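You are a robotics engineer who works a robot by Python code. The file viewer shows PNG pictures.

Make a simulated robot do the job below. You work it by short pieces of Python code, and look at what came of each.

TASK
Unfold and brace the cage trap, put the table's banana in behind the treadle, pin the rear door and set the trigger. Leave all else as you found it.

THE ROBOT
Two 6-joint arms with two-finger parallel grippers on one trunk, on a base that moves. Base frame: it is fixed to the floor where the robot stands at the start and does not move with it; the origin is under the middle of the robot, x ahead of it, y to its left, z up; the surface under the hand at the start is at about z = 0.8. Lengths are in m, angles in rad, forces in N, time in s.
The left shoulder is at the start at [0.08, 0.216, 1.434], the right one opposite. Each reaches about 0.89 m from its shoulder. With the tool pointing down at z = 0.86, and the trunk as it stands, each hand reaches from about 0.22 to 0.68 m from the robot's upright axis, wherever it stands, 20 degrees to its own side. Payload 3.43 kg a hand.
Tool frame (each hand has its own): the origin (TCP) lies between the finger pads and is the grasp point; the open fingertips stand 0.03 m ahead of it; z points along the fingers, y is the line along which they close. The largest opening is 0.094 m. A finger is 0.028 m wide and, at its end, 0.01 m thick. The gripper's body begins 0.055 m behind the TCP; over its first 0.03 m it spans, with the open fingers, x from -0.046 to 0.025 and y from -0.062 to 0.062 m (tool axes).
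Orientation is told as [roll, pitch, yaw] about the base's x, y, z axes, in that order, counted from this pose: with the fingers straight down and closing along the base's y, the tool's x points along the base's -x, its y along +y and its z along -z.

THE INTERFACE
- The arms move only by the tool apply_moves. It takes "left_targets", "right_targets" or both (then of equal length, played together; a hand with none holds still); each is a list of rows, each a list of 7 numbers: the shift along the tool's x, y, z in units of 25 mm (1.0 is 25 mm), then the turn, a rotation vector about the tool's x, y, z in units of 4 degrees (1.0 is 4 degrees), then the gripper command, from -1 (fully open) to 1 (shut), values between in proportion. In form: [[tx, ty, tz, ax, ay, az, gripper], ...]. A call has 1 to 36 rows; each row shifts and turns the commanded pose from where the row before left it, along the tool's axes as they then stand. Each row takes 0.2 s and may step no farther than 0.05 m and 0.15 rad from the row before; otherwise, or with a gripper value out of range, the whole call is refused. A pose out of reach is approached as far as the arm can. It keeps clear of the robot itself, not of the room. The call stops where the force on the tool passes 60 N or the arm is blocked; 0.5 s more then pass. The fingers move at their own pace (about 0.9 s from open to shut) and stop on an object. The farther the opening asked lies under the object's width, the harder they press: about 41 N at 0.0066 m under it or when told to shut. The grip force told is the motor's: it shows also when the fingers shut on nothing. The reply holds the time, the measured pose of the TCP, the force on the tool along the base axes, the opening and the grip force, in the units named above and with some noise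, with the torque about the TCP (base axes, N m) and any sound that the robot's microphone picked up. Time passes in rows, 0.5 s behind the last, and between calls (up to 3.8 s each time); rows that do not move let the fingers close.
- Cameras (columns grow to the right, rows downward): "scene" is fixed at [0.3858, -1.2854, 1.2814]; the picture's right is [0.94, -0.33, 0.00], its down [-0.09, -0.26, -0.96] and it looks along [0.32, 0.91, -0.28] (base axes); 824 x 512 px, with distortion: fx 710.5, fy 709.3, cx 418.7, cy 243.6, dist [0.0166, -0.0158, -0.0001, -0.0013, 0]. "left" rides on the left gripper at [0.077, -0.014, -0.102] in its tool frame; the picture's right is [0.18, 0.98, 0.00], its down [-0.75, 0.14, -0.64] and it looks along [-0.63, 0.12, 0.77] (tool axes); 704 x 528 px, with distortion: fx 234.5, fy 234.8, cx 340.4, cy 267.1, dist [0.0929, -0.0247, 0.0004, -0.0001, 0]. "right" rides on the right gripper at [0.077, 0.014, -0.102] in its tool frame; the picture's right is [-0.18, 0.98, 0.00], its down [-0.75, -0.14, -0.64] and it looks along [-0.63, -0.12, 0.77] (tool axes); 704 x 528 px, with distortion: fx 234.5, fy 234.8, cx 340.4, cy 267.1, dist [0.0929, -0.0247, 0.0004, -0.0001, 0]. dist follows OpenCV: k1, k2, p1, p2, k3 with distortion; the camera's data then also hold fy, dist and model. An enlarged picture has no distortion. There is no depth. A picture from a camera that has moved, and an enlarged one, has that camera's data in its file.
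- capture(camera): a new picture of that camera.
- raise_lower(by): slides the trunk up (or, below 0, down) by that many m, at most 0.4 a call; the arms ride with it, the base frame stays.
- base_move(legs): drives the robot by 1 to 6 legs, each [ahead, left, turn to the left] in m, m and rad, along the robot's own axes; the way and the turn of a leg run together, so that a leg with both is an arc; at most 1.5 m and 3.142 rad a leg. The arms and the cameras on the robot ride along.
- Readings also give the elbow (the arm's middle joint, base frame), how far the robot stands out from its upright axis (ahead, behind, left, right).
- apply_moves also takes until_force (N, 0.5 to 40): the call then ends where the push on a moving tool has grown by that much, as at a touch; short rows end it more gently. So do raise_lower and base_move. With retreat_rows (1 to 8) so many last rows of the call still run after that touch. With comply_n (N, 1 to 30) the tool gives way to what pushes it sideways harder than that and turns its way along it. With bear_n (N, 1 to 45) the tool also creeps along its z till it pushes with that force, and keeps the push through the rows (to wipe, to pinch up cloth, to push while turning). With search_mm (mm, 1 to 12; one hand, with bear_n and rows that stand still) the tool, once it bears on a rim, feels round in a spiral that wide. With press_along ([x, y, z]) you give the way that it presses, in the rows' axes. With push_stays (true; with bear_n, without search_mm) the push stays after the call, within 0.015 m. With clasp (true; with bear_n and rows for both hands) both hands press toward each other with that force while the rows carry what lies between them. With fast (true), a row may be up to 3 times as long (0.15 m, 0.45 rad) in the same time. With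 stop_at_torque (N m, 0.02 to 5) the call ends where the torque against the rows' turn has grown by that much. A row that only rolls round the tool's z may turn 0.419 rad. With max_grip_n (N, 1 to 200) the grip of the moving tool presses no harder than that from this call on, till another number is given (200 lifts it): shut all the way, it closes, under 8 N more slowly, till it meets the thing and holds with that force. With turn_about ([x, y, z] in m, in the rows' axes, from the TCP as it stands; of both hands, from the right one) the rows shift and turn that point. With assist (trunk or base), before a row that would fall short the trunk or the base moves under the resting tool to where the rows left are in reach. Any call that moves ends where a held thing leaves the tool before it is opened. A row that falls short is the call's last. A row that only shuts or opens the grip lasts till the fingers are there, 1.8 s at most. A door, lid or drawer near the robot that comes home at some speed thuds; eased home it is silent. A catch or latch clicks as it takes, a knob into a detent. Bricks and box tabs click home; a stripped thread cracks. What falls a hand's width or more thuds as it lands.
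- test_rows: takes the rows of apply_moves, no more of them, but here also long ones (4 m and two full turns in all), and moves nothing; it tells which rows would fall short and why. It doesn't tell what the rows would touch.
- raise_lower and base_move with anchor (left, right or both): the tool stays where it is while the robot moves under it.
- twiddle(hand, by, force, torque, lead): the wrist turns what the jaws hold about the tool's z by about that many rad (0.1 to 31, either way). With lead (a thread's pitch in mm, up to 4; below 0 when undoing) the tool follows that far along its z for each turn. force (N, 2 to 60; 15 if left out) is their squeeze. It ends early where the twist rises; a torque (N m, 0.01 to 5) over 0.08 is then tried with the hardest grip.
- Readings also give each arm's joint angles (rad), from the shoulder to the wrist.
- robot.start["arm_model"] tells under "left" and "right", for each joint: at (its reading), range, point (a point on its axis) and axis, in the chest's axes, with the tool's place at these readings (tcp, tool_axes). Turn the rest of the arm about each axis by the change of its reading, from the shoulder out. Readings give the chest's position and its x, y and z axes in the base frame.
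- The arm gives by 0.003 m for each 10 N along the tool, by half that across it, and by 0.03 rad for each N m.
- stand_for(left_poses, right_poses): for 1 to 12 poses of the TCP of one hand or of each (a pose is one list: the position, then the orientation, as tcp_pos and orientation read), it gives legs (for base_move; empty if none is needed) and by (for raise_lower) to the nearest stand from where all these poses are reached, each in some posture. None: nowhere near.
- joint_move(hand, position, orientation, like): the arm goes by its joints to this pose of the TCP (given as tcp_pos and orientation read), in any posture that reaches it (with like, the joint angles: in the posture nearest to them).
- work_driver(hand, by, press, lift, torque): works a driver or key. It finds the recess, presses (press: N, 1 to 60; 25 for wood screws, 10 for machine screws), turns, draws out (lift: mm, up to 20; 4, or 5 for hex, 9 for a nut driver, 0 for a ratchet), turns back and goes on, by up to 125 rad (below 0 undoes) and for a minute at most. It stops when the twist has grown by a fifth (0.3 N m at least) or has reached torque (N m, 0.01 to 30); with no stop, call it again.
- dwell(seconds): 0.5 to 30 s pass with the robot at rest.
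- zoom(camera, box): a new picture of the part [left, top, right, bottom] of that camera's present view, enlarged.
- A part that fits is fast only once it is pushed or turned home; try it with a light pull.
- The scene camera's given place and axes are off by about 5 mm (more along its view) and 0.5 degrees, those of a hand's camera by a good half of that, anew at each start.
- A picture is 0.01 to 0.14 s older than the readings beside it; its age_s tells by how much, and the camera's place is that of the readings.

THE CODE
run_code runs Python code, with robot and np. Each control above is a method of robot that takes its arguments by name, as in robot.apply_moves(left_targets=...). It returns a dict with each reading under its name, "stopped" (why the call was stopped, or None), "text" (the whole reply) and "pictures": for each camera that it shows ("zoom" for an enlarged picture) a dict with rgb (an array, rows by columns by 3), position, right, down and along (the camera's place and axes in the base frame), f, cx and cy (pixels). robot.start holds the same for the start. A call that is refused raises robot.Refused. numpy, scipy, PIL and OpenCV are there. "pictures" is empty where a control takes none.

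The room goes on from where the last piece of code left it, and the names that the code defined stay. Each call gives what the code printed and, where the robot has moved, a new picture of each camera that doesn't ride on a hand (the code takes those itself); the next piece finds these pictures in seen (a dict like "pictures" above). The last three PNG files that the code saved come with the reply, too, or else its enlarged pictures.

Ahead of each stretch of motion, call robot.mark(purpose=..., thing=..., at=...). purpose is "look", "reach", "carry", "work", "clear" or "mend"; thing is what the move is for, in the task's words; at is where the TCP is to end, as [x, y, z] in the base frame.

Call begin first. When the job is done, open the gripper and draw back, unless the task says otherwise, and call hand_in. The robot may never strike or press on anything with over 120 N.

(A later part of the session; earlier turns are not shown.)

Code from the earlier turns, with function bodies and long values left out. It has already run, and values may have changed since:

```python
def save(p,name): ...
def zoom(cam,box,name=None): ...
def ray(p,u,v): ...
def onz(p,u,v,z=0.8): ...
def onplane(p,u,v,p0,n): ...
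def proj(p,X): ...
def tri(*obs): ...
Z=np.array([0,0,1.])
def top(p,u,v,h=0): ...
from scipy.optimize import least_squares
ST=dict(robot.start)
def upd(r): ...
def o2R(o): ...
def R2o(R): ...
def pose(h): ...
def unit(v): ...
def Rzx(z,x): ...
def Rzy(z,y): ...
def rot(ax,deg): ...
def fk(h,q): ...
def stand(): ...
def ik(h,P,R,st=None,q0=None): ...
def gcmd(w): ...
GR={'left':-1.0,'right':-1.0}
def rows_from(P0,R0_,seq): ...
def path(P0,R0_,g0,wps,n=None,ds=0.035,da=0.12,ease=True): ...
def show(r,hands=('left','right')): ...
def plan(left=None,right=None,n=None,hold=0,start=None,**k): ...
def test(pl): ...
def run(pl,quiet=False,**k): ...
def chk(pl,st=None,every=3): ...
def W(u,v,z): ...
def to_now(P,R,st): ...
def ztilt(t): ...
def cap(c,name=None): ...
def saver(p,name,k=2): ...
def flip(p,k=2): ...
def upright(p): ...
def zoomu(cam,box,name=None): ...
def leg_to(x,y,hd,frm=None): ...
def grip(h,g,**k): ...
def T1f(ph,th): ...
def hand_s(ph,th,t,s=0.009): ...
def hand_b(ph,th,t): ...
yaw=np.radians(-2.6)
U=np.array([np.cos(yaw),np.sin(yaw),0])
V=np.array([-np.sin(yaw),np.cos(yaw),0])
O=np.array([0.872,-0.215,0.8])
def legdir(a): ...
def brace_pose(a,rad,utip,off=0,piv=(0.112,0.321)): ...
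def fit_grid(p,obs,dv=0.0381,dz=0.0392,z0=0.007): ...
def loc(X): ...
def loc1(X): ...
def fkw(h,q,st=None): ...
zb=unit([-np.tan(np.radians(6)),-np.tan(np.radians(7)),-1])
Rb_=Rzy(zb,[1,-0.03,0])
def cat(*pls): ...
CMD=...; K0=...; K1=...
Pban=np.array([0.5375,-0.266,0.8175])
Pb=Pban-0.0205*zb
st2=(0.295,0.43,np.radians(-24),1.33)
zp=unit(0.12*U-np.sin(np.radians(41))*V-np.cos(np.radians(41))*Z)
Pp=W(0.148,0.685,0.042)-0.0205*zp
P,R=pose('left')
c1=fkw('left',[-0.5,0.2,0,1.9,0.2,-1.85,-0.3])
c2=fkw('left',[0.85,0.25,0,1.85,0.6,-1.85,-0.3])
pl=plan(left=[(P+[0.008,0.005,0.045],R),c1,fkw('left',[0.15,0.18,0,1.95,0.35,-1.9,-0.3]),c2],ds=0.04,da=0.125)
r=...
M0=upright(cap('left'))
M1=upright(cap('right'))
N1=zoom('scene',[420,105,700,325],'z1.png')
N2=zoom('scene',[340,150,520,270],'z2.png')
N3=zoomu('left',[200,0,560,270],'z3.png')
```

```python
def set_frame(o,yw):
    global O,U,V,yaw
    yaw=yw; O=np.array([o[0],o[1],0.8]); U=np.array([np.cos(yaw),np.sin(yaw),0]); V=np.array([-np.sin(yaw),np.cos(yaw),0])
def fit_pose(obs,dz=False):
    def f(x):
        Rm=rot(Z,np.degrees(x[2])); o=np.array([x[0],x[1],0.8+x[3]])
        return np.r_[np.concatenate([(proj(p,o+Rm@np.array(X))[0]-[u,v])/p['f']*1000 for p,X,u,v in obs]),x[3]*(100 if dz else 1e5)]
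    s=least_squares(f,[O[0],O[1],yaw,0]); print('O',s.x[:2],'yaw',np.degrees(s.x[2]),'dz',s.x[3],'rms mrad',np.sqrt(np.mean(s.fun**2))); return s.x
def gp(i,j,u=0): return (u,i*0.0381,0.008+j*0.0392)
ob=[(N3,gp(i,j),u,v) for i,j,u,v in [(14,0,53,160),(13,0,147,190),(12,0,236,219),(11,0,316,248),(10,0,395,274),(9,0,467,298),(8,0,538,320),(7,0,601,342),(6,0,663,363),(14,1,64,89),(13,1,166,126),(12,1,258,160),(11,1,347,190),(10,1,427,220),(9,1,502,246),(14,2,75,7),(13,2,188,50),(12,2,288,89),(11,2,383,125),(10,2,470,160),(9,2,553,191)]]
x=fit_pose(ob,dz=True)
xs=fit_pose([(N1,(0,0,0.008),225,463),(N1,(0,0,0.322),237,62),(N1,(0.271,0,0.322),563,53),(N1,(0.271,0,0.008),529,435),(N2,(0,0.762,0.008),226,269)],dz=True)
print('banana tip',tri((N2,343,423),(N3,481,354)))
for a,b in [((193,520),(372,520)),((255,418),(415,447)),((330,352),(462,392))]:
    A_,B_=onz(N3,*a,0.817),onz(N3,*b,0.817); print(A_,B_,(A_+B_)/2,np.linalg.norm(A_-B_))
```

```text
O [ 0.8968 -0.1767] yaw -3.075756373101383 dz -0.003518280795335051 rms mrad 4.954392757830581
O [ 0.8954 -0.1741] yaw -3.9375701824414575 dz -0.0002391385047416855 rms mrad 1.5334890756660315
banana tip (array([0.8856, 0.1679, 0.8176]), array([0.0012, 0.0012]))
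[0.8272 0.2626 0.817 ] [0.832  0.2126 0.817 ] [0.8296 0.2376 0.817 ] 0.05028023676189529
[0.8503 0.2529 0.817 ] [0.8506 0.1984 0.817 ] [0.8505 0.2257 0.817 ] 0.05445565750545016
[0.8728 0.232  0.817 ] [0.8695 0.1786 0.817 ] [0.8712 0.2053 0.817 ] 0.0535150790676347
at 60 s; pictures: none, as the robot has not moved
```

```python
set_frame((0.8945,-0.176),np.radians(-3.5))
def box_pts(x0,x1,y0,y1,z0,z1,n=3):
    return np.array([[a,b,c] for a in np.linspace(x0,x1,n) for b in np.linspace(y0,y1,n) for c in np.linspace(z0,z1,n)])
def hand_parts(h,g):
    w=(1-g)/2*0.094/2; s=-1 if h=='left' else 1
    return {'fingers':np.vstack([box_pts(-.014,.014,k*w,k*(w+.01),.006,.03) for k in(1,-1)]+[box_pts(-.014,.014,k*w,k*(w+.014),-.05,.006) for k in(1,-1)]),
            'body':np.vstack([box_pts(-.025,.025,-.058,.058,-.12,-.05,5),box_pts(-.046,-.025,-.02,.02,-.10,-.055),box_pts(-.033,.033,-.033,.033,-.16,-.12)]),
            'cam':box_pts(.068,.103,s*.014-.017,s*.014+.017,-.128,-.095)}
def dbox(X,lo,hi):
    d=np.maximum(np.array(lo)-X,X-np.array(hi)); return np.linalg.norm(np.maximum(d,0),axis=1)+np.minimum(d.max(1),0)
OBST={'near':((-.004,0,0),(.004,.764,.325)),'far':((.267,0,0),(.277,.764,.325)),'top':((0,0,.316),(.272,.764,.326)),'floor':((0,0,0),(.272,.764,.009)),'treadle':((0.01,.495,0),(.26,.60,.02)),'table':((-.46,-.30,-.08),(.46,.96,0)),'reardoor':((.01,.45,.32),(.26,.764,.38))}
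HELD={'left':None,'right':None}
def clear(pl,st=None,skip=(),thr=0.03,verbose=True):
    B=np.stack([U,V,Z],1); worst=9
    for h,(seq,rows) in pl.items():
        q=None; res={}; emax=0
        for i,(P,R,g) in enumerate(seq):
            q,e_,pts=ik(h,P,R,st,q); emax=max(emax,e_)
            if g>0.99 : g=gcmd(ST[h+'_opening']) if ST[h+'_gripper_force']>3 else g
            parts={k:(v@R.T+P,0) for k,v in hand_parts(h,g).items()}
            if HELD[h] is not None: parts['held']=(HELD[h]@R.T+P,0)
            t=np.linspace(0,1,14)[:,None]
            parts['forearm']=(pts[3]+t*(pts[5]-pts[3]),0.055); parts['upper']=(pts[1]+t*(pts[3]-pts[1]),0.06)
            for k,(X,rad) in parts.items():
                Xl=(X-O)@B
                for o,(lo,hi) in OBST.items():
                    if (k,o) in skip: continue
                    d=dbox(Xl,lo,hi).min()-rad
                    if d<res.get((k,o),(9,))[0]: res[(k,o)]=(d,i)
        if verbose: print(h,'ikerr %.4f'%emax,'qend',q.round(2),{f'{k}/{o}':(round(float(d),3),i) for (k,o),(d,i) in res.items() if d<thr},'rows',len(seq))
        worst=min(worst,min(d for d,i in res.values()))
    return worst
def go(pl,minclear=0.008,skip=(),**k):
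    c=clear(pl,skip=skip); t=robot.test_rows(**{h+'_targets':v[1][:36] for h,v in pl.items()})['text']
    if c<minclear or 'every row' not in t: raise RuntimeError(f'not run: clearance {c:.3f}; {t}')
    r=run(pl,**k)
    for h in pl: CMD[h]=pl[h][0][-1][:2] if not r['stopped'] else pose(h)
    return r
def ban_grip(c,ax):
    a=rot(Z,ax)@np.array([1.,0,0]); n=np.cross(Z,a); z=unit(np.tan(np.radians(8))*a-np.tan(np.radians(6))*n-Z); return np.array(c)-0.0205*z,Rzy(z,n)
Pb,Rb_=ban_grip([0.829,0.238,0.8175],-24)
robot.mark(purpose='mend',thing="the table's banana (pick it up again)",at=[float(x) for x in Pb])
P,R=pose('left'); GR['left']=gcmd(0.019)
pl=plan(left=[(P-0.03*U,R,gcmd(0.035)),(Pb-0.062*Rb_[:,2],Rb_,gcmd(0.066))],ds=0.02,da=0.1)
r=go(pl,minclear=0.003)
K0=cap('left','l.png'); K1=zoom('scene',[320,170,480,270],'z1.png')
```

```text
left ikerr 0.0068 qend [ 0.68  0.13  0.    1.94  0.19 -2.01 -0.62] {'fingers/near': (0.018, 0), 'body/near': (0.023, 0)} rows 8
Traceback (most recent call last):
  File "code47", line 46, in <module>
    r=go(pl,minclear=0.003)
  File "code47", line 36, in go
    if c<minclear or 'every row' not in t: raise RuntimeError(f'not run: clearance {c:.3f}; {t}')
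                                           ^^^^^^^^^^^^^^^^^^^^^^^^^^^^^^^^^^^^^^^^^^^^^^^^^^^^^^
RuntimeError: not run: clearance 0.018; left hand would fall short: row 5, 6 (row 5: joint 5 at its end (1 is at the shoulder); short by 0.004 m and 0.035 rad; the last pose is in reach with the trunk moved by 0.05 m; with assist the robot looks for a place from which the rows are in reach)
at 60 s; pictures: scene
```

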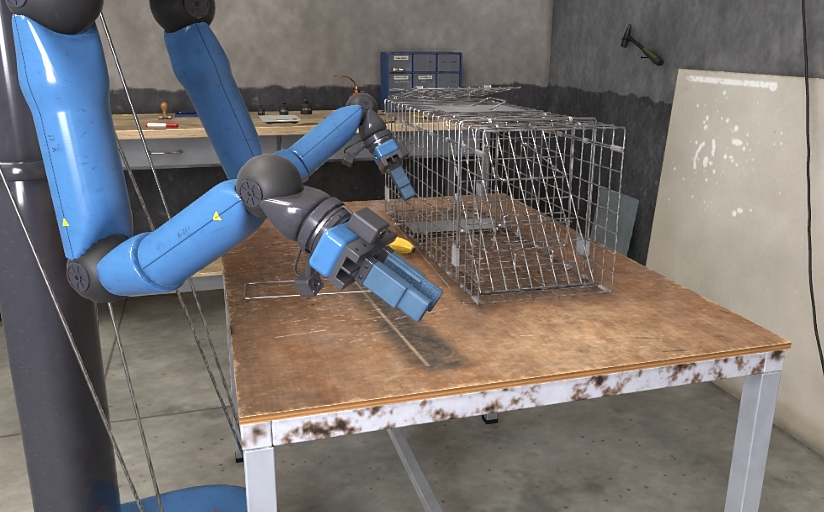

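```python
def ban_grip(c,ax):
    a=rot(Z,ax)@np.array([1.,0,0]); n=np.cross(Z,a); z=unit(np.tan(np.radians(13))*a-np.tan(np.radians(5))*n-Z); return np.array(c)-0.021*z,Rzy(z,n)
Pb,Rb_=ban_grip([0.829,0.238,0.8175],-24)
pl=plan(left=[(P-0.025*U-0.012*Z,R,gcmd(0.035)),(Pb-0.058*Rb_[:,2],Rb_,gcmd(0.066))],ds=0.02,da=0.1)
r=go(pl,minclear=0.003)
K0=cap('left','l.png'); K1=zoom('scene',[320,170,480,270],'z1.png')
```

```text
left ikerr 0.0000 qend [ 0.71  0.09  0.    1.99  0.23 -1.96 -0.65] {'fingers/near': (0.014, 0), 'body/near': (0.019, 0)} rows 8
t 62.1 stopped: None
  left [0.8156, 0.2526, 0.8959] [-0.086, -0.228, -0.423] F [0.6, -0.4, -0.1] T [0.02, -0.03, 0.02] open 0.0657 0.0 q [0.714, 0.096, 0.0, 1.983, 0.237, -1.957, -0.653]
  > left joints allow a turn about the tool's z of: [2.269, -3.665]
at 62 s; pictures: scene, l.png, z1.png
```

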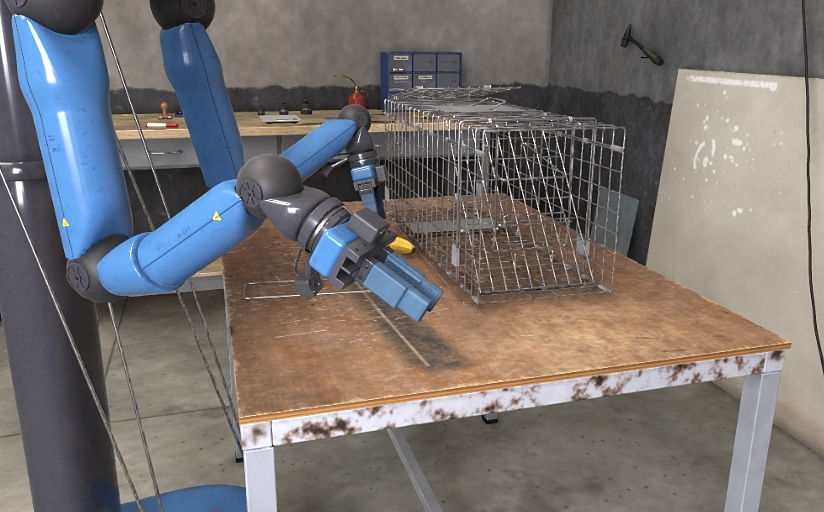

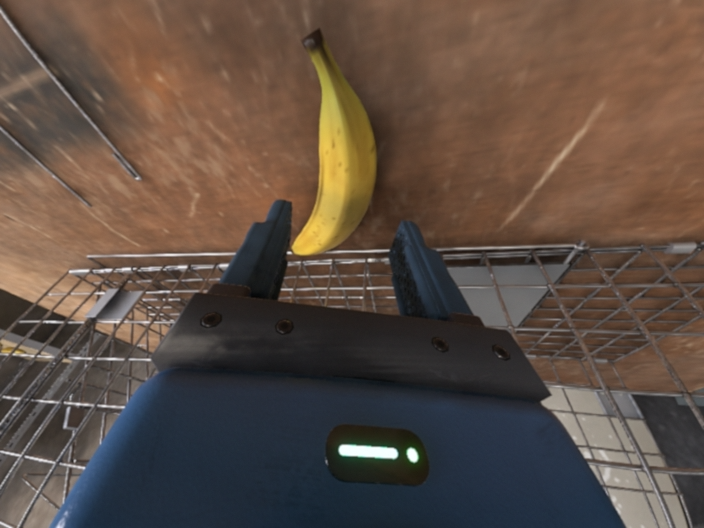

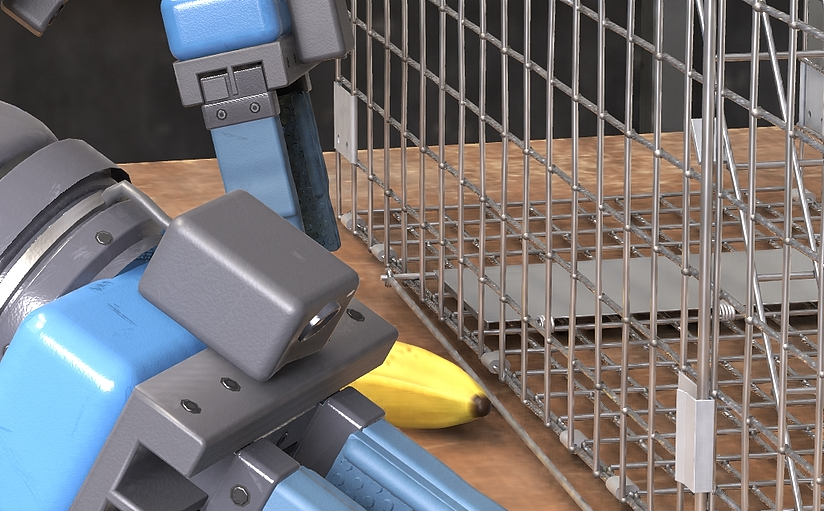

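```python
cs=[]
for a,b in [((320,128),(371,131)),((319,170),(376,176)),((316,198),(367,208))]:
    A_,B_=onz(K0,*a,0.817),onz(K0,*b,0.817); cs.append((A_+B_)/2); print((A_+B_)/2,np.linalg.norm(A_-B_))
c=0.4*cs[1]+0.6*cs[2]; d=cs[2]-cs[1]; ax=np.degrees(np.arctan2(d[1],d[0])); print(c,ax)
stem=onz(K0,311,40,0.828); tipb=onz(K0,294,250,0.818); print(stem,tipb)
c=c-0.003*Rb_[:,1]; c[2]=0.8175
Pb,Rb_=ban_grip(c,np.clip(ax,-32,-20))
r=go(plan(left=[(Pb,Rb_)],n=6),skip=[('fingers','table')])
r=grip('left',1.0,max_grip_n=16)
P,R=pose('left')
HELD['left']=np.array([R.T@(p+o-P) for p,rad in [(stem,.006),(cs[0],.017),(cs[1],.02),(cs[2],.02),((cs[2]+tipb)/2,.017),(tipb,.006)] for o in np.vstack([np.eye(3),-np.eye(3)])*rad])
BANC=R.T@(c-P); RB0=R.copy()
K3=cap('left','l.png')
```

```text
[0.784  0.2533 0.817 ] 0.032242779662354296
[0.8121 0.2479 0.817 ] 0.04193493732578639
[0.8366 0.2371 0.817 ] 0.04284239906883058
[0.8268 0.2414 0.817 ] -23.714202950830018
[0.741  0.2489 0.828 ] [0.8851 0.1722 0.818 ]
left ikerr 0.0000 qend [ 0.68  0.05  0.    1.85  0.22 -1.78 -0.65] {} rows 6
t 63.7 stopped: None
  left [0.8219, 0.2411, 0.8365] [-0.089, -0.228, -0.411] F [0.3, -1.3, 0.0] T [-0.02, -0.04, 0.04] open 0.0657 0.0 q [0.681, 0.054, 0.0, 1.843, 0.22, -1.772, -0.653]
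  > left joints allow a turn about the tool's z of: [2.269, -3.665]
t 65.6 stopped: None
  left [0.8215, 0.2426, 0.8371] [-0.089, -0.228, -0.411] F [-0.2, -0.2, 1.2] T [-0.03, 0.01, 0.0] open 0.0402 13.1 q [0.681, 0.056, 0.0, 1.843, 0.218, -1.773, -0.654]
  > left_mean force: [-0.11, 0.23, 0.07]
  > right_mean force: [-0.06, 0.04, -0.04]
  > left joints allow a turn about the tool's z of: [2.269, -3.665]
at 66 s; pictures: scene, l.png
```

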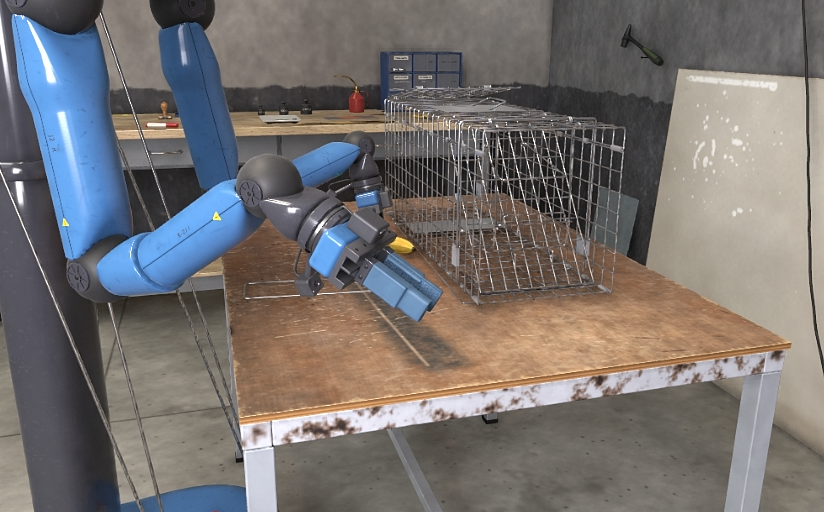

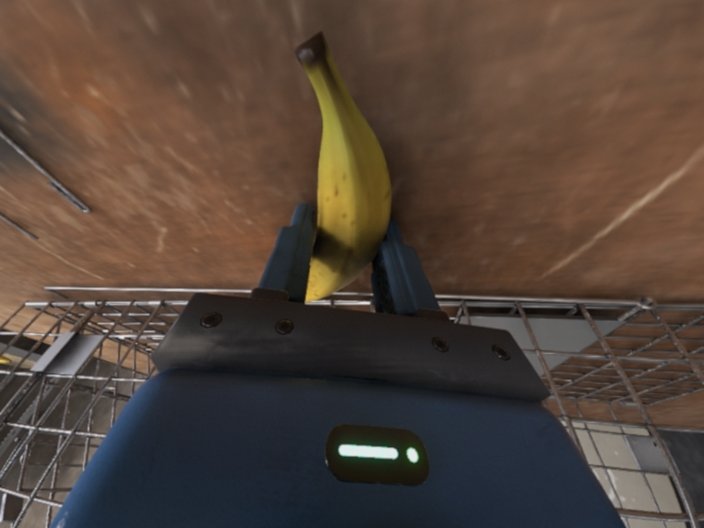

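```python
st2=(0.30,0.46,np.radians(-26),1.33)
a0=unit(np.cross(RB0[:,1],Z)); ax0=np.degrees(np.arctan2(a0[1],a0[0])); print(ax0)
def ban_pose(u,v,z,roll,yw=0):
    R=rot(Z,yw)@rot(U,-roll)@rot(Z,np.degrees(yaw)-ax0)@RB0; return (W(u,v,z)-R@BANC,R)
print(ban_pose(0.16,0.69,0.04,35)[1][:,2])
P,R=pose('left')
carry=ban_pose(-0.135,0.50,0.085,22,-8)
plA=plan(left=[(P-0.012*U+0.03*Z,R),carry],ds=0.025); clear(plA); test(plA)
def ride(P,R,st):
    s0=stand(); M=rot(Z,np.degrees(st[2]-s0[2])); return M@(P-np.array([s0[0],s0[1],s0[3]]))+np.array([st[0],st[1],st[3]]),M@R
def drive_check(st,poses,n=8,skip=()):
    s0=np.array(stand()); w=9
    for t in np.linspace(0,1,n+1)[1:]:
        s=tuple(s0+t*(np.array(st)-s0))
        w=min(w,clear({h:([(*ride(*poses[h],s),GR[h])],None) for h in poses},st=s,verbose=False,skip=skip))
    return w
print('drive clearance',drive_check(st2,{'left':carry,'right':pose('right')}))
c2=ride(*carry,st2); print(loc(c2[0]))
plB=plan(left=[ban_pose(0.05,0.88,0.08,33),ban_pose(0.16,0.83,0.07,35),ban_pose(0.16,0.72,0.05,35),ban_pose(0.16,0.69,0.04,35)],start={'left':c2},ds=0.025)
clear(plB,st=st2,thr=0.04); chk(plB,st2,every=4)
```

```text
-24.704060563411076
[ 0.1883 -0.6383 -0.7464]
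left ikerr 0.0274 qend [ 1.08  0.16  0.    1.81  0.57 -2.01 -0.57] {'fingers/table': (0.02, 0), 'held/near': (0.027, 0), 'held/table': (0.014, 0)} rows 7
left hand would fall short: row 5, 6, 7 (row 5: joint 5 at its end (1 is at the shoulder); short by 0.026 m and 0.087 rad; the last pose is in reach with the trunk moved by 0.05 m; with assist the robot looks for a place from which the rows are in reach)
drive clearance 0.04110163819532938
[-0.1243  0.9355  0.1032]
left ikerr 0.0221 qend [ 0.5   0.78  0.    0.62  0.74 -1.28 -0.2 ] {'fingers/floor': (0.002, 21), 'fingers/table': (0.011, 21), 'cam/near': (0.021, 21), 'held/far': (0.019, 16), 'held/floor': (0.012, 21), 'held/table': (0.021, 21), 'forearm/near': (-0.001, 21), 'forearm/top': (0.035, 21)} rows 22
left 0 [0.8433 0.7618 0.9028] q [ 1.06  0.2   0.    1.75  0.59 -2.01 -0.53] err 0.0221 el [0.556 0.681 0.983] wr [0.809 0.857 1.067]
left 1 [0.8593 0.7578 0.9023] q [ 1.04  0.24  0.    1.7   0.6  -2.01 -0.49] err 0.0163 el [0.569 0.687 0.987] wr [0.827 0.858 1.068]
left 2 [0.8758 0.7533 0.9018] q [ 1.02  0.29  0.    1.64  0.62 -2.01 -0.45] err 0.0097 el [0.583 0.693 0.993] wr [0.845 0.858 1.069]
left 3 [0.893  0.7482 0.9011] q [ 0.99  0.33  0.    1.58  0.63 -2.01 -0.42] err 0.0022 el [0.597 0.698 1.   ] wr [0.865 0.858 1.07 ]
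left 4 [0.911  0.7425 0.9002] q [ 0.97  0.37  0.    1.52  0.64 -1.98 -0.38] err 0.0000 el [0.609 0.701 1.005] wr [0.882 0.856 1.069]
left 8 [0.9913 0.7128 0.8956] q [ 0.88  0.53  0.    1.21  0.7  -1.78 -0.27] err 0.0000 el [0.662 0.707 1.036] wr [0.953 0.838 1.053]
left 12 [1.09   0.6723 0.8881] q [ 0.76  0.9   0.    0.5   0.73 -1.45 -0.39] err 0.0000 el [0.759 0.711 1.134] wr [1.051 0.802 1.042]
left 16 [1.0977 0.6038 0.8764] q [ 0.65  0.85  0.    0.54  0.74 -1.38 -0.31] err 0.0000 el [0.758 0.676 1.12 ] wr [1.059 0.735 1.029]
left 20 [1.0928 0.5311 0.8605] q [ 0.53  0.78  0.    0.63  0.74 -1.31 -0.21] err 0.0000 el [0.747 0.639 1.099] wr [1.054 0.662 1.013]
left 21 [1.0918 0.516  0.855 ] q [ 0.5   0.78  0.    0.62  0.74 -1.28 -0.2 ] err 0.0000 el [0.747 0.632 1.099] wr [1.053 0.647 1.008]
at 66 s; pictures: scene
```

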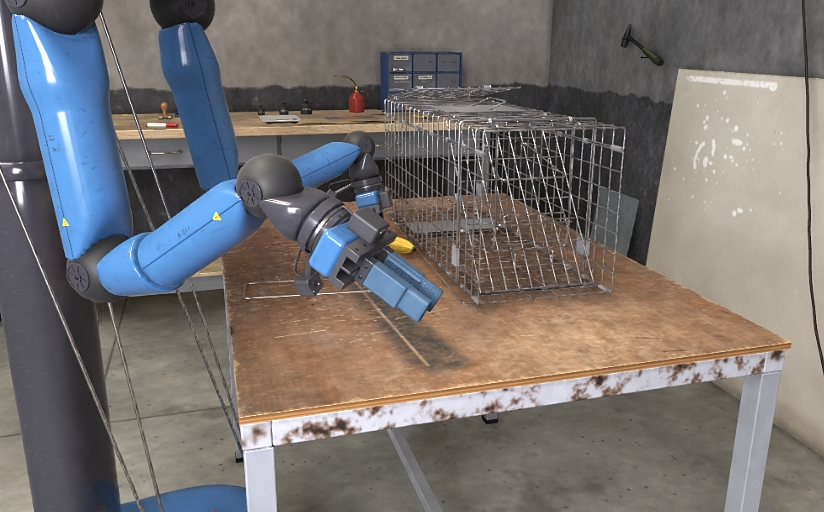

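```python
st2=(0.303,0.468,np.radians(-23),1.33)
carry=ban_pose(-0.125,0.43,0.07,8,-14)
plA=plan(left=[(P-0.012*U+0.028*Z,R),carry],ds=0.02); clear(plA); test(plA)
dc=drive_check(st2,{'left':carry,'right':pose('right')}); print('drive clearance',dc)
c2=ride(*carry,st2); print(loc(c2[0]))
plB=plan(left=[ban_pose(0.04,0.87,0.075,32,-3),ban_pose(0.15,0.83,0.07,42),ban_pose(0.15,0.73,0.052,42),ban_pose(0.15,0.698,0.043,42)],start={'left':c2},ds=0.025)
clear(plB,st=st2,thr=0.04); chk(plB,st2,every=6)
if dc>0.025:
    robot.mark(purpose='carry',thing="the table's banana",at=[float(x) for x in plB['left'][0][-1][0]])
    r=go(plA)
    if not r['stopped']:
        lg=leg_to(*st2[:3]); print(lg)
        print('sagitta toward',[ (rot(Z,np.degrees(stand()[2]+lg[2]/4))@np.array([lg[0]/2,lg[1]/2,0]))[:2]+np.array(stand()[:2])])
        r=upd(robot.base_move(legs=[lg])); show(r); print(stand())
    M0=upright(cap('left')); save(M0,'l.png'); M1=upright(cap('right')); save(M1,'r.png')
```

```text
left ikerr 0.0000 qend [ 0.83  0.06  0.    1.98  0.35 -2.   -0.56] {'fingers/table': (0.014, 0), 'held/near': (0.025, 0), 'held/table': (0.009, 0)} rows 5
every row is in reach
drive clearance 0.04439761829501379
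[-0.131   0.8957  0.0899]
left ikerr 0.0041 qend [ 0.47  0.8   0.    0.52  0.88 -1.28 -0.28] {'fingers/floor': (0.003, 20), 'fingers/table': (0.012, 20), 'body/floor': (0.039, 20), 'cam/near': (0.011, 20), 'held/far': (0.029, 15), 'held/floor': (0.017, 20), 'held/table': (0.026, 20), 'forearm/near': (0.026, 20)} rows 21
left 0 [0.8348 0.7257 0.8901] q [ 0.82  0.11  0.    1.92  0.39 -2.   -0.52] err 0.0000 el [0.531 0.667 0.974] wr [0.805 0.79  1.082]
left 6 [0.946  0.7106 0.8906] q [ 0.79  0.4   0.    1.44  0.62 -1.86 -0.31] err 0.0000 el [0.623 0.702 1.011] wr [0.915 0.821 1.061]
left 12 [1.0871 0.6662 0.8847] q [ 0.69  1.01  0.    0.22  0.84 -1.36 -0.5 ] err 0.0025 el [0.773 0.729 1.168] wr [1.047 0.811 1.026]
left 13 [1.0905 0.6537 0.8826] q [ 0.68  1.    0.    0.22  0.87 -1.34 -0.49] err 0.0041 el [0.773 0.723 1.165] wr [1.048 0.8   1.021]
left 14 [1.0897 0.6363 0.8798] q [ 0.65  0.99  0.    0.22  0.88 -1.33 -0.48] err 0.0017 el [0.775 0.715 1.163] wr [1.05  0.784 1.017]
left 18 [1.0843 0.5573 0.8651] q [ 0.52  0.82  0.    0.53  0.87 -1.33 -0.3 ] err 0.0000 el [0.748 0.67  1.109] wr [1.047 0.706 1.001]
left 20 [1.0825 0.5263 0.8563] q [ 0.47  0.8   0.    0.52  0.88 -1.28 -0.28] err 0.0000 el [0.746 0.655 1.105] wr [1.045 0.675 0.993]
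left ikerr 0.0000 qend [ 0.83  0.06  0.    1.98  0.35 -2.   -0.56] {'fingers/table': (0.014, 0), 'held/near': (0.025, 0), 'held/table': (0.009, 0)} rows 5
t 67.1 stopped: None
  left [0.7931, 0.2646, 0.8885] [-0.226, -0.225, -0.254] F [0.0, 0.0, -1.2] T [0.04, 0.02, 0.01] open 0.039 13.2 q [0.82, 0.072, 0.0, 1.976, 0.349, -1.997, -0.553]
  > left joints allow a turn about the tool's z of: [2.443, -3.491]
[-0.1577153901411062, 0.4376397329739033, -0.010425727958695785]
sagitta toward [array([0.2907, 0.2357])]
t 70.7 stopped: None
  left [0.8231, 0.7191, 0.8882] [-0.226, -0.225, -0.271] F [0.1, -0.4, -0.9] T [0.0, 0.02, -0.01] open 0.039 13.6 q [0.819, 0.073, 0.0, 1.976, 0.349, -1.997, -0.555]
  right [0.6391, -0.1184, 1.0051] [0.005, -1.052, -0.765] F [0.7, -0.2, -0.4] T [-0.01, 0.0, -0.01] open 0.023 0.1 q [0.398, -0.01, 0.0, 2.159, 0.047, -1.1, -0.044]
(0.3014, 0.4647, -0.407, 1.3297)
at 71 s; pictures: scene, l.png, r.png
```

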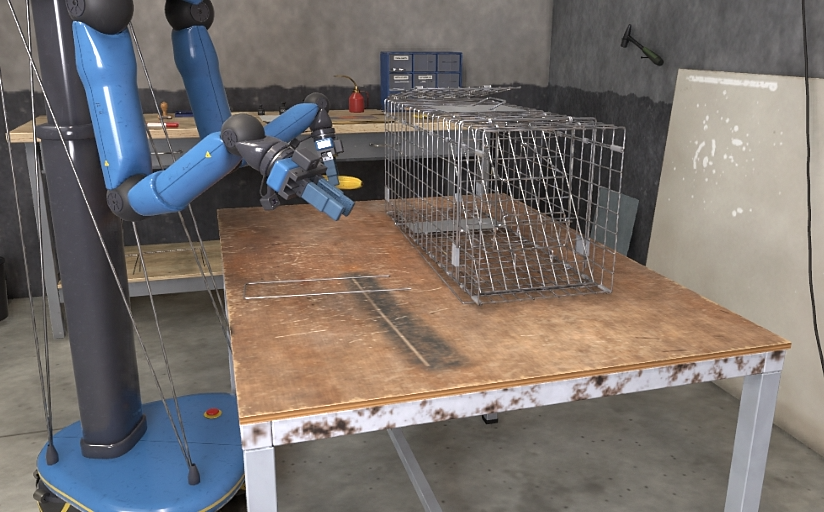

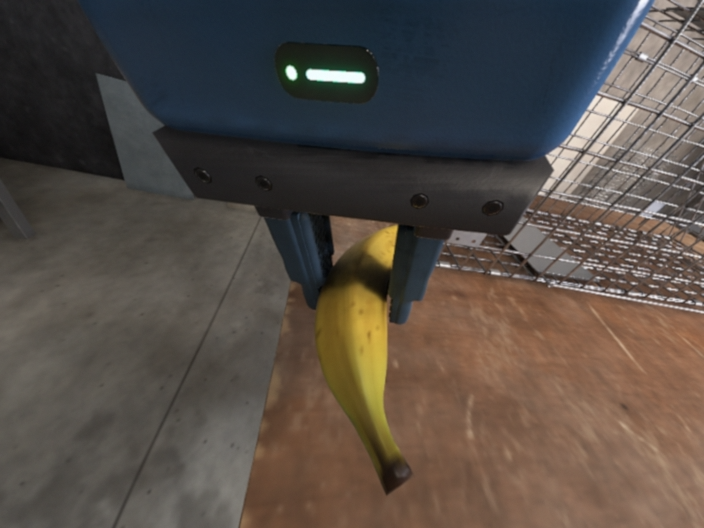

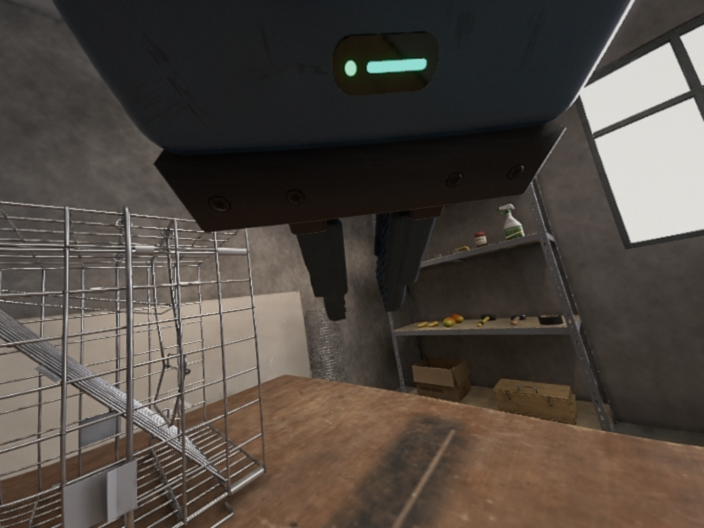

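```python
Q1=zoomu('right',[430,20,704,320],'z1.png')
Q2=zoomu('right',[470,80,590,200],'z2.png')
Q3=zoomu('left',[130,220,290,340],'z3.png')
```

```text
at 71 s; pictures: z1.png, z2.png, z3.png
```

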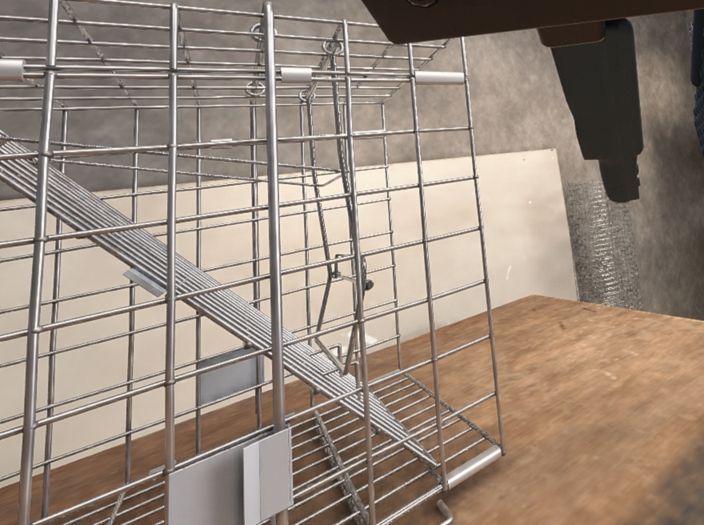

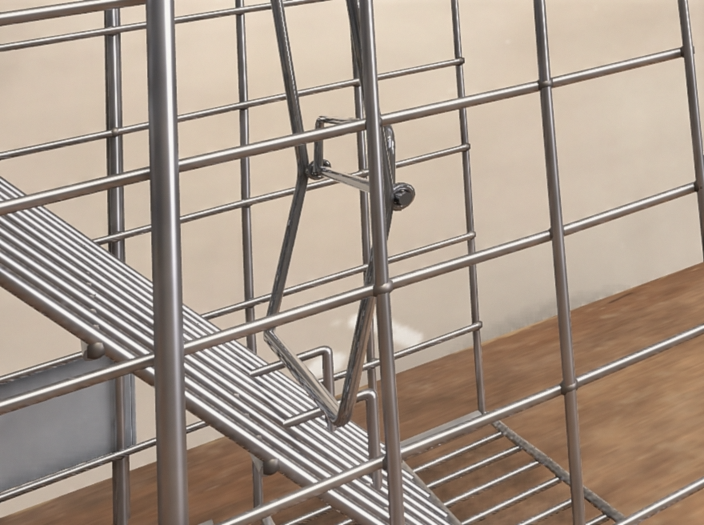

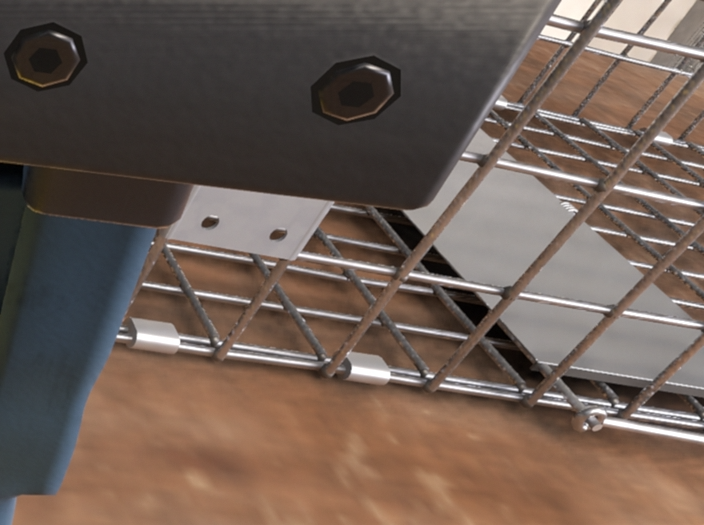

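```python
obL=[(Q3,gp(i,j),u,v) for i,j,u,v in [(19,0,220,356),(18,0,329,372),(17,0,430,387),(16,0,531,401),(15,0,626,415),(18,1,401,276),(17,1,508,293),(16,1,610,310),(18,2,488,162),(17,2,603,186)]]
obR=[(Q1,gp(i,j),u,v) for i,j,u,v in [(0,0,503,453),(0,1,497,396),(0,2,492,339),(0,3,487,281),(0,4,482,227),(0,5,476,177),(0,6,471,127),(1,0,444,487),(1,1,439,423),(1,2,434,360),(1,3,429,299),(1,4,425,239),(1,5,420,185),(1,6,416,131),(4,2,170,468),(4,3,170,381),(4,4,171,297),(4,5,172,219),(4,6,172,145)]]
xl=fit_pose(obL,True); xr=fit_pose(obR,True); x=fit_pose(obL+obR,True)
for x_ in (xl,xr,x): print(x_[:2]+0.762*np.array([-np.sin(x_[2]),np.cos(x_[2])]))
set_frame(x[:2],x[2])
plB=plan(left=[ban_pose(0.04,0.855,0.075,32,-3),ban_pose(0.135,0.825,0.075,41),ban_pose(0.152,0.78,0.066,41)],ds=0.025)
clear(plB,thr=0.04); test(plB)
```

```text
O [ 0.8915 -0.1775] yaw -4.048766850221418 dz -0.007384228925082023 rms mrad 3.4485099811074864
O [ 0.8918 -0.1746] yaw -3.8465689330744492 dz 0.003241278617984742 rms mrad 5.475711059361458
O [ 0.8952 -0.1749] yaw -3.4707187038583287 dz 0.00047070600974089666 rms mrad 11.432823176528697
[0.9453 0.5826]
[0.9429 0.5857]
[0.9414 0.5857]
left ikerr 0.0000 qend [ 0.61  0.9   0.    0.42  0.85 -1.37 -0.37] {'fingers/floor': (0.038, 14), 'fingers/table': (0.036, 14), 'held/far': (0.028, 14), 'held/floor': (0.04, 14)} rows 15
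every row is in reach
at 71 s; pictures: scene
```

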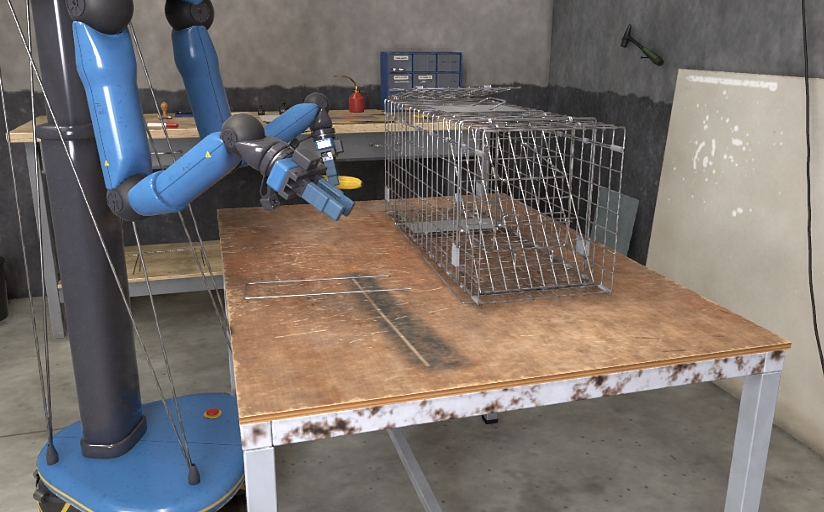

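```python
set_frame((0.8925,-0.175),np.radians(-3.85))
plB=plan(left=[ban_pose(0.04,0.86,0.075,32,-3),ban_pose(0.135,0.825,0.075,41)],ds=0.025)
r=go(plB,minclear=0.02)
M2=upright(cap('left')); save(M2,'l.png')
Q4=zoomu('left',[0,0,352,264],'z1.png')
Q5=zoom('scene',[360,130,520,230],'z2.png')
```

```text
left ikerr 0.0000 qend [ 0.69  0.87  0.    0.5   0.83 -1.47 -0.38] {} rows 13
t 73.9 stopped: None
  left [1.0762, 0.6522, 0.8877] [-0.817, -0.159, 0.096] F [-0.6, 0.0, -1.8] T [0.0, 0.01, 0.0] open 0.039 13.2 q [0.691, 0.852, 0.0, 0.55, 0.831, -1.484, -0.368]
  > left joints allow a turn about the tool's z of: [2.618, -3.316]
at 74 s; pictures: scene, l.png, z1.png, z2.png
```

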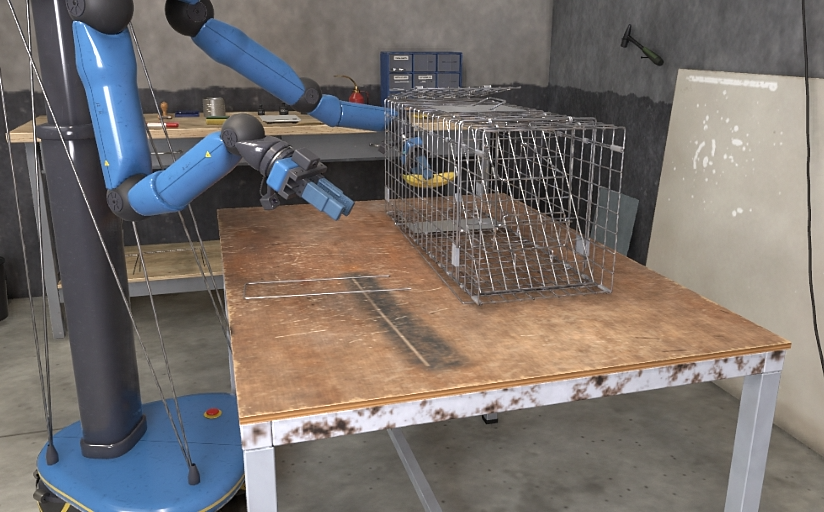

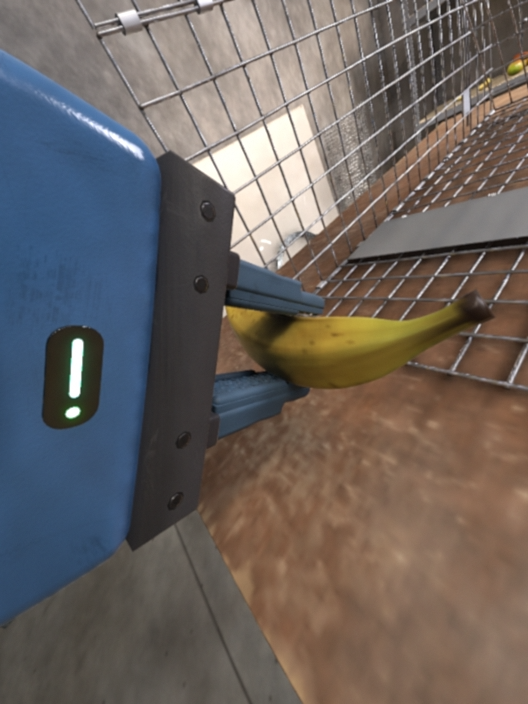

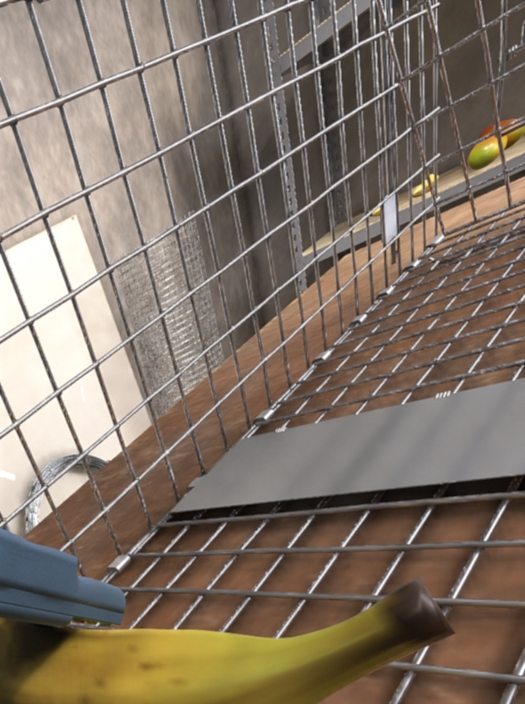

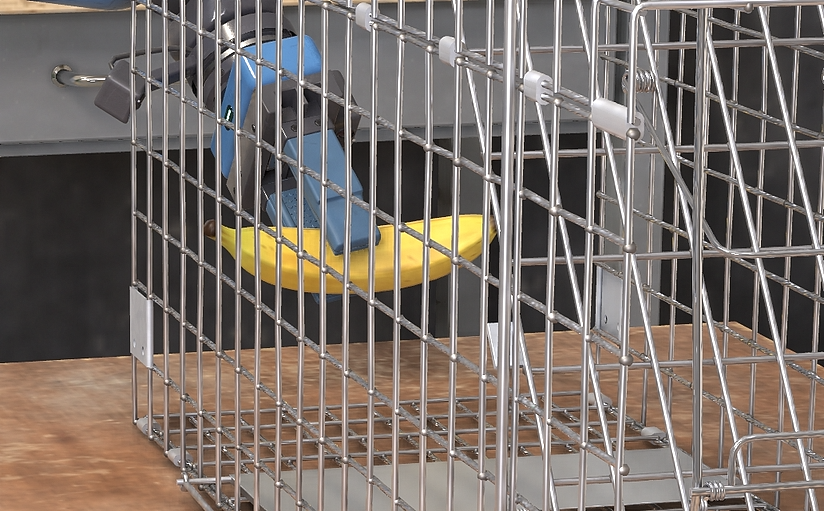

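```python
sk=[('fingers','floor'),('fingers','table'),('held','floor')]
r=go(plan(left=[ban_pose(0.155,0.775,0.068,41),ban_pose(0.157,0.71,0.054,41)],ds=0.022),skip=sk)
r=go(plan(left=[ban_pose(0.157,0.702,0.0435,41)],n=3,start=CMD),skip=sk,until_force=3)
M2=upright(cap('left')); save(M2,'l.png')
Q5=zoom('scene',[360,150,520,250],'z2.png')
```

```text
left ikerr 0.0000 qend [ 0.49  0.87  0.    0.44  0.86 -1.28 -0.31] {'cam/near': (0.022, 6), 'held/far': (0.022, 5)} rows 7
t 75.7 stopped: None
  left [1.0932, 0.538, 0.8683] [-0.819, -0.157, 0.103] F [-0.4, 0.0, -0.1] T [0.02, 0.01, 0.03] open 0.039 13.1 q [0.496, 0.857, 0.0, 0.469, 0.859, -1.288, -0.291]
  > left joints allow a turn about the tool's z of: [2.618, -3.491]
left ikerr 0.0000 qend [ 0.48  0.93  0.    0.27  0.89 -1.2  -0.38] {'cam/near': (0.019, 2), 'held/far': (0.023, 0), 'held/table': (0.026, 2), 'forearm/near': (0.025, 2)} rows 3
t 76.7 stopped: None
  left [1.0934, 0.5311, 0.8573] [-0.819, -0.157, 0.105] F [0.3, -0.9, -1.1] T [0.0, 0.02, 0.01] open 0.039 13.4 q [0.485, 0.922, 0.0, 0.302, 0.887, -1.211, -0.367]
  > left joints allow a turn about the tool's z of: [2.618, -3.316]
at 77 s; pictures: scene, l.png, z2.png
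```

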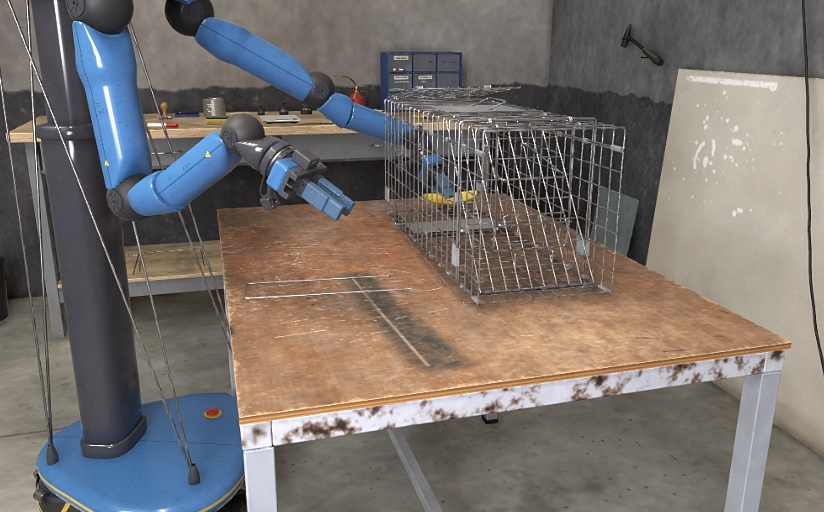

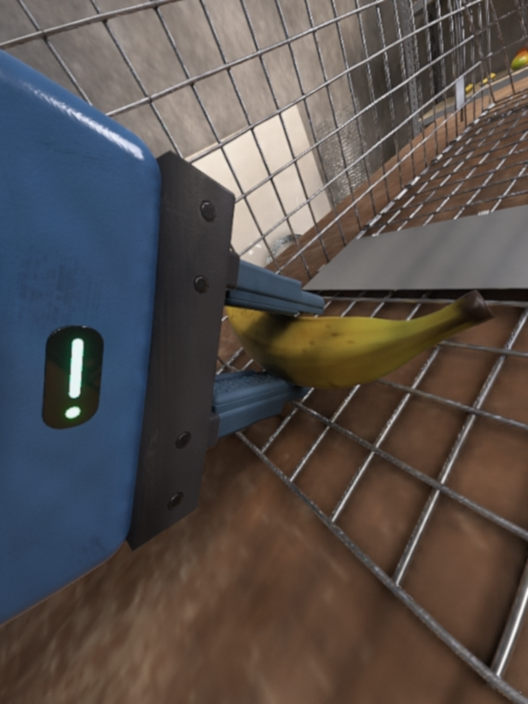

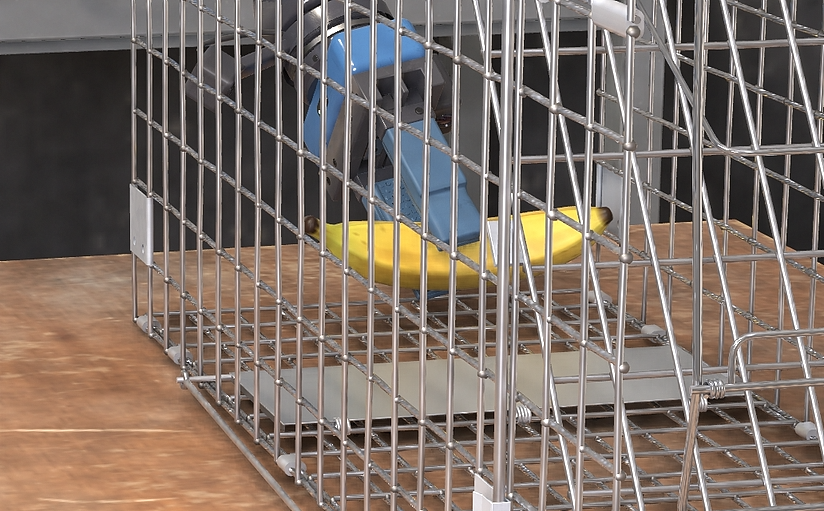

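```python
P,R=CMD['left']; HELD['left']=None
g=gcmd(0.05)
seq=[(P,R,g),(P,R,g),(P+0.006*V+0.003*Z,R,g),(P+0.018*V+0.011*Z-0.002*U,R,g),(P+0.036*V+0.026*Z-0.005*U,R,g),(P+0.058*V+0.045*Z-0.012*U,R,g)]
robot.mark(purpose='clear',thing="the table's banana",at=[float(x) for x in seq[-1][0]])
r=go({'left':(seq,rows_from(P,R,seq))},skip=sk)
M2=upright(cap('left')); save(M2,'l.png')
Q5=zoom('scene',[360,150,520,250],'z2.png')
Q6=zoom('scene',[375,60,535,160],'z3.png')
```

```text
left ikerr 0.0000 qend [ 0.58  0.78  0.    0.72  0.83 -1.47 -0.21] {'cam/near': (0.019, 0), 'forearm/near': (0.025, 0)} rows 6
t 78.8 stopped: None
  left [1.0873, 0.5897, 0.903] [-0.817, -0.157, 0.105] F [-0.7, -0.3, 0.8] T [0.01, 0.04, -0.01] open 0.0497 0.0 q [0.583, 0.789, 0.0, 0.714, 0.829, -1.468, -0.215]
  > left joints allow a turn about the tool's z of: [2.793, -3.142]
at 79 s; pictures: scene, l.png, z2.png, z3.png
```

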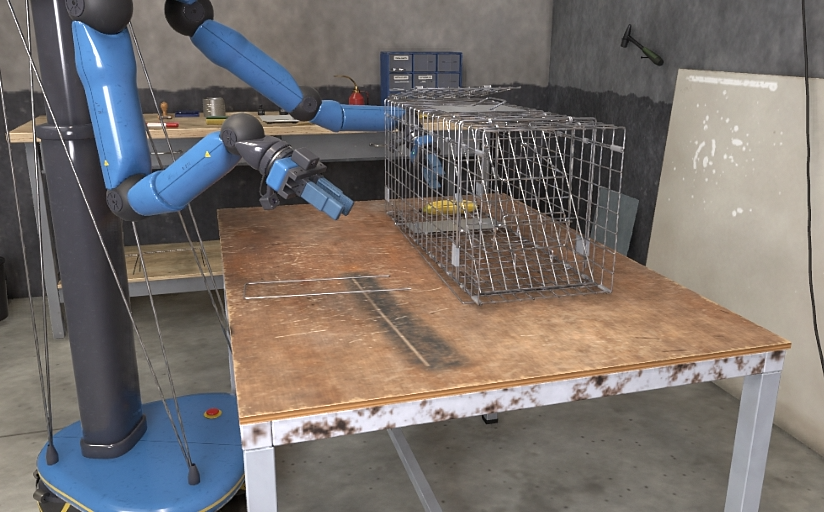

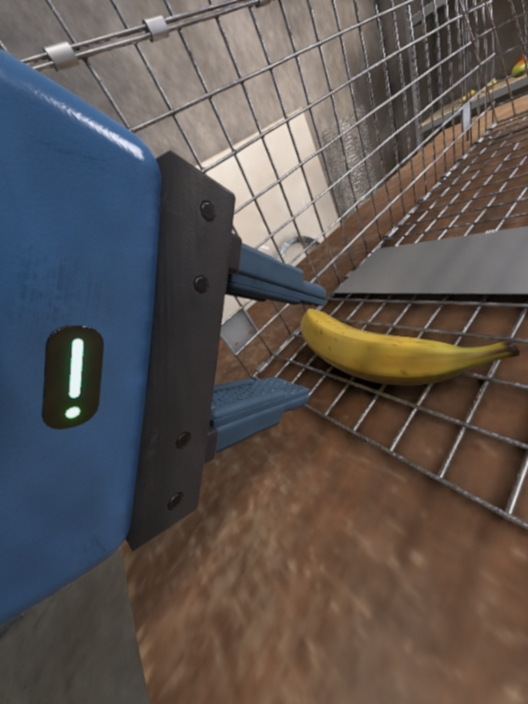

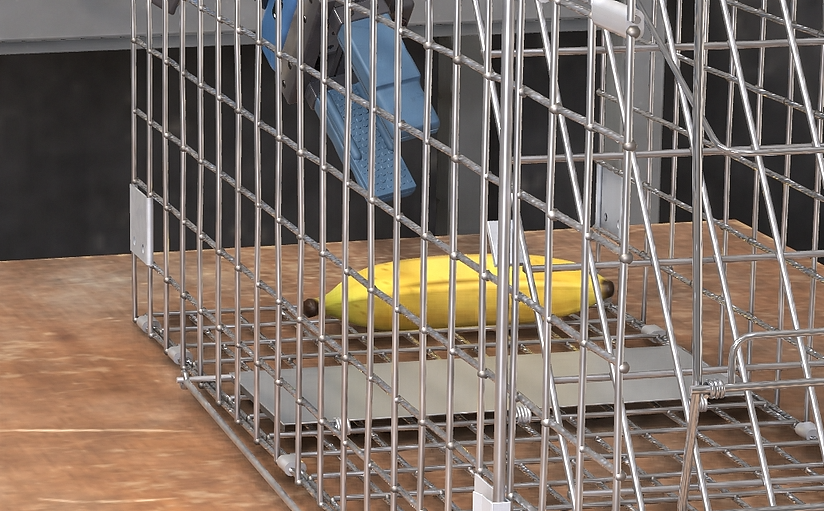

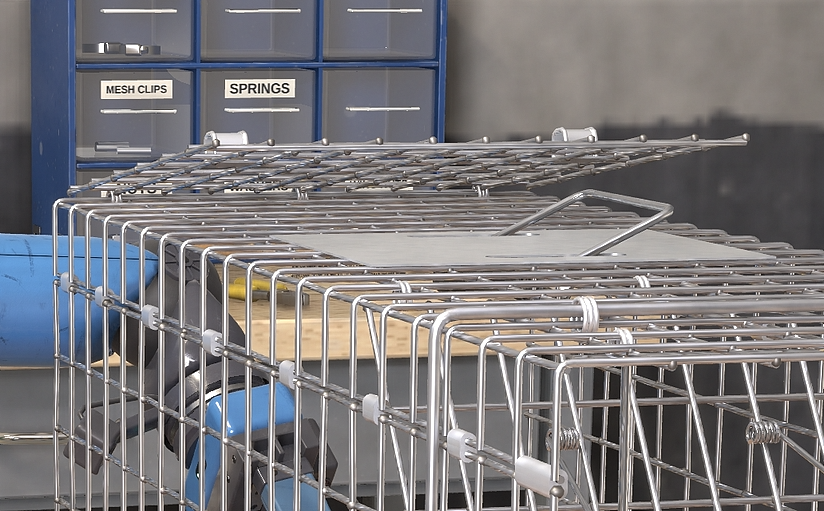

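```python
S1=zoom('scene',[340,255,430,311],'z1.png')
S2=zoom('scene',[230,262,320,318],'z2.png')
S3=zoomu('left',[290,260,380,328],'z3.png')
print('banana',[loc(onz(M2,*uv,0.825)) for uv in [(515,349),(310,312),(400,383)]])
```

```text
banana [array([0.0724, 0.6755, 0.025 ]), array([0.2399, 0.6619, 0.025 ]), array([0.1126, 0.7227, 0.025 ])]
at 79 s; pictures: z1.png, z2.png, z3.png
```

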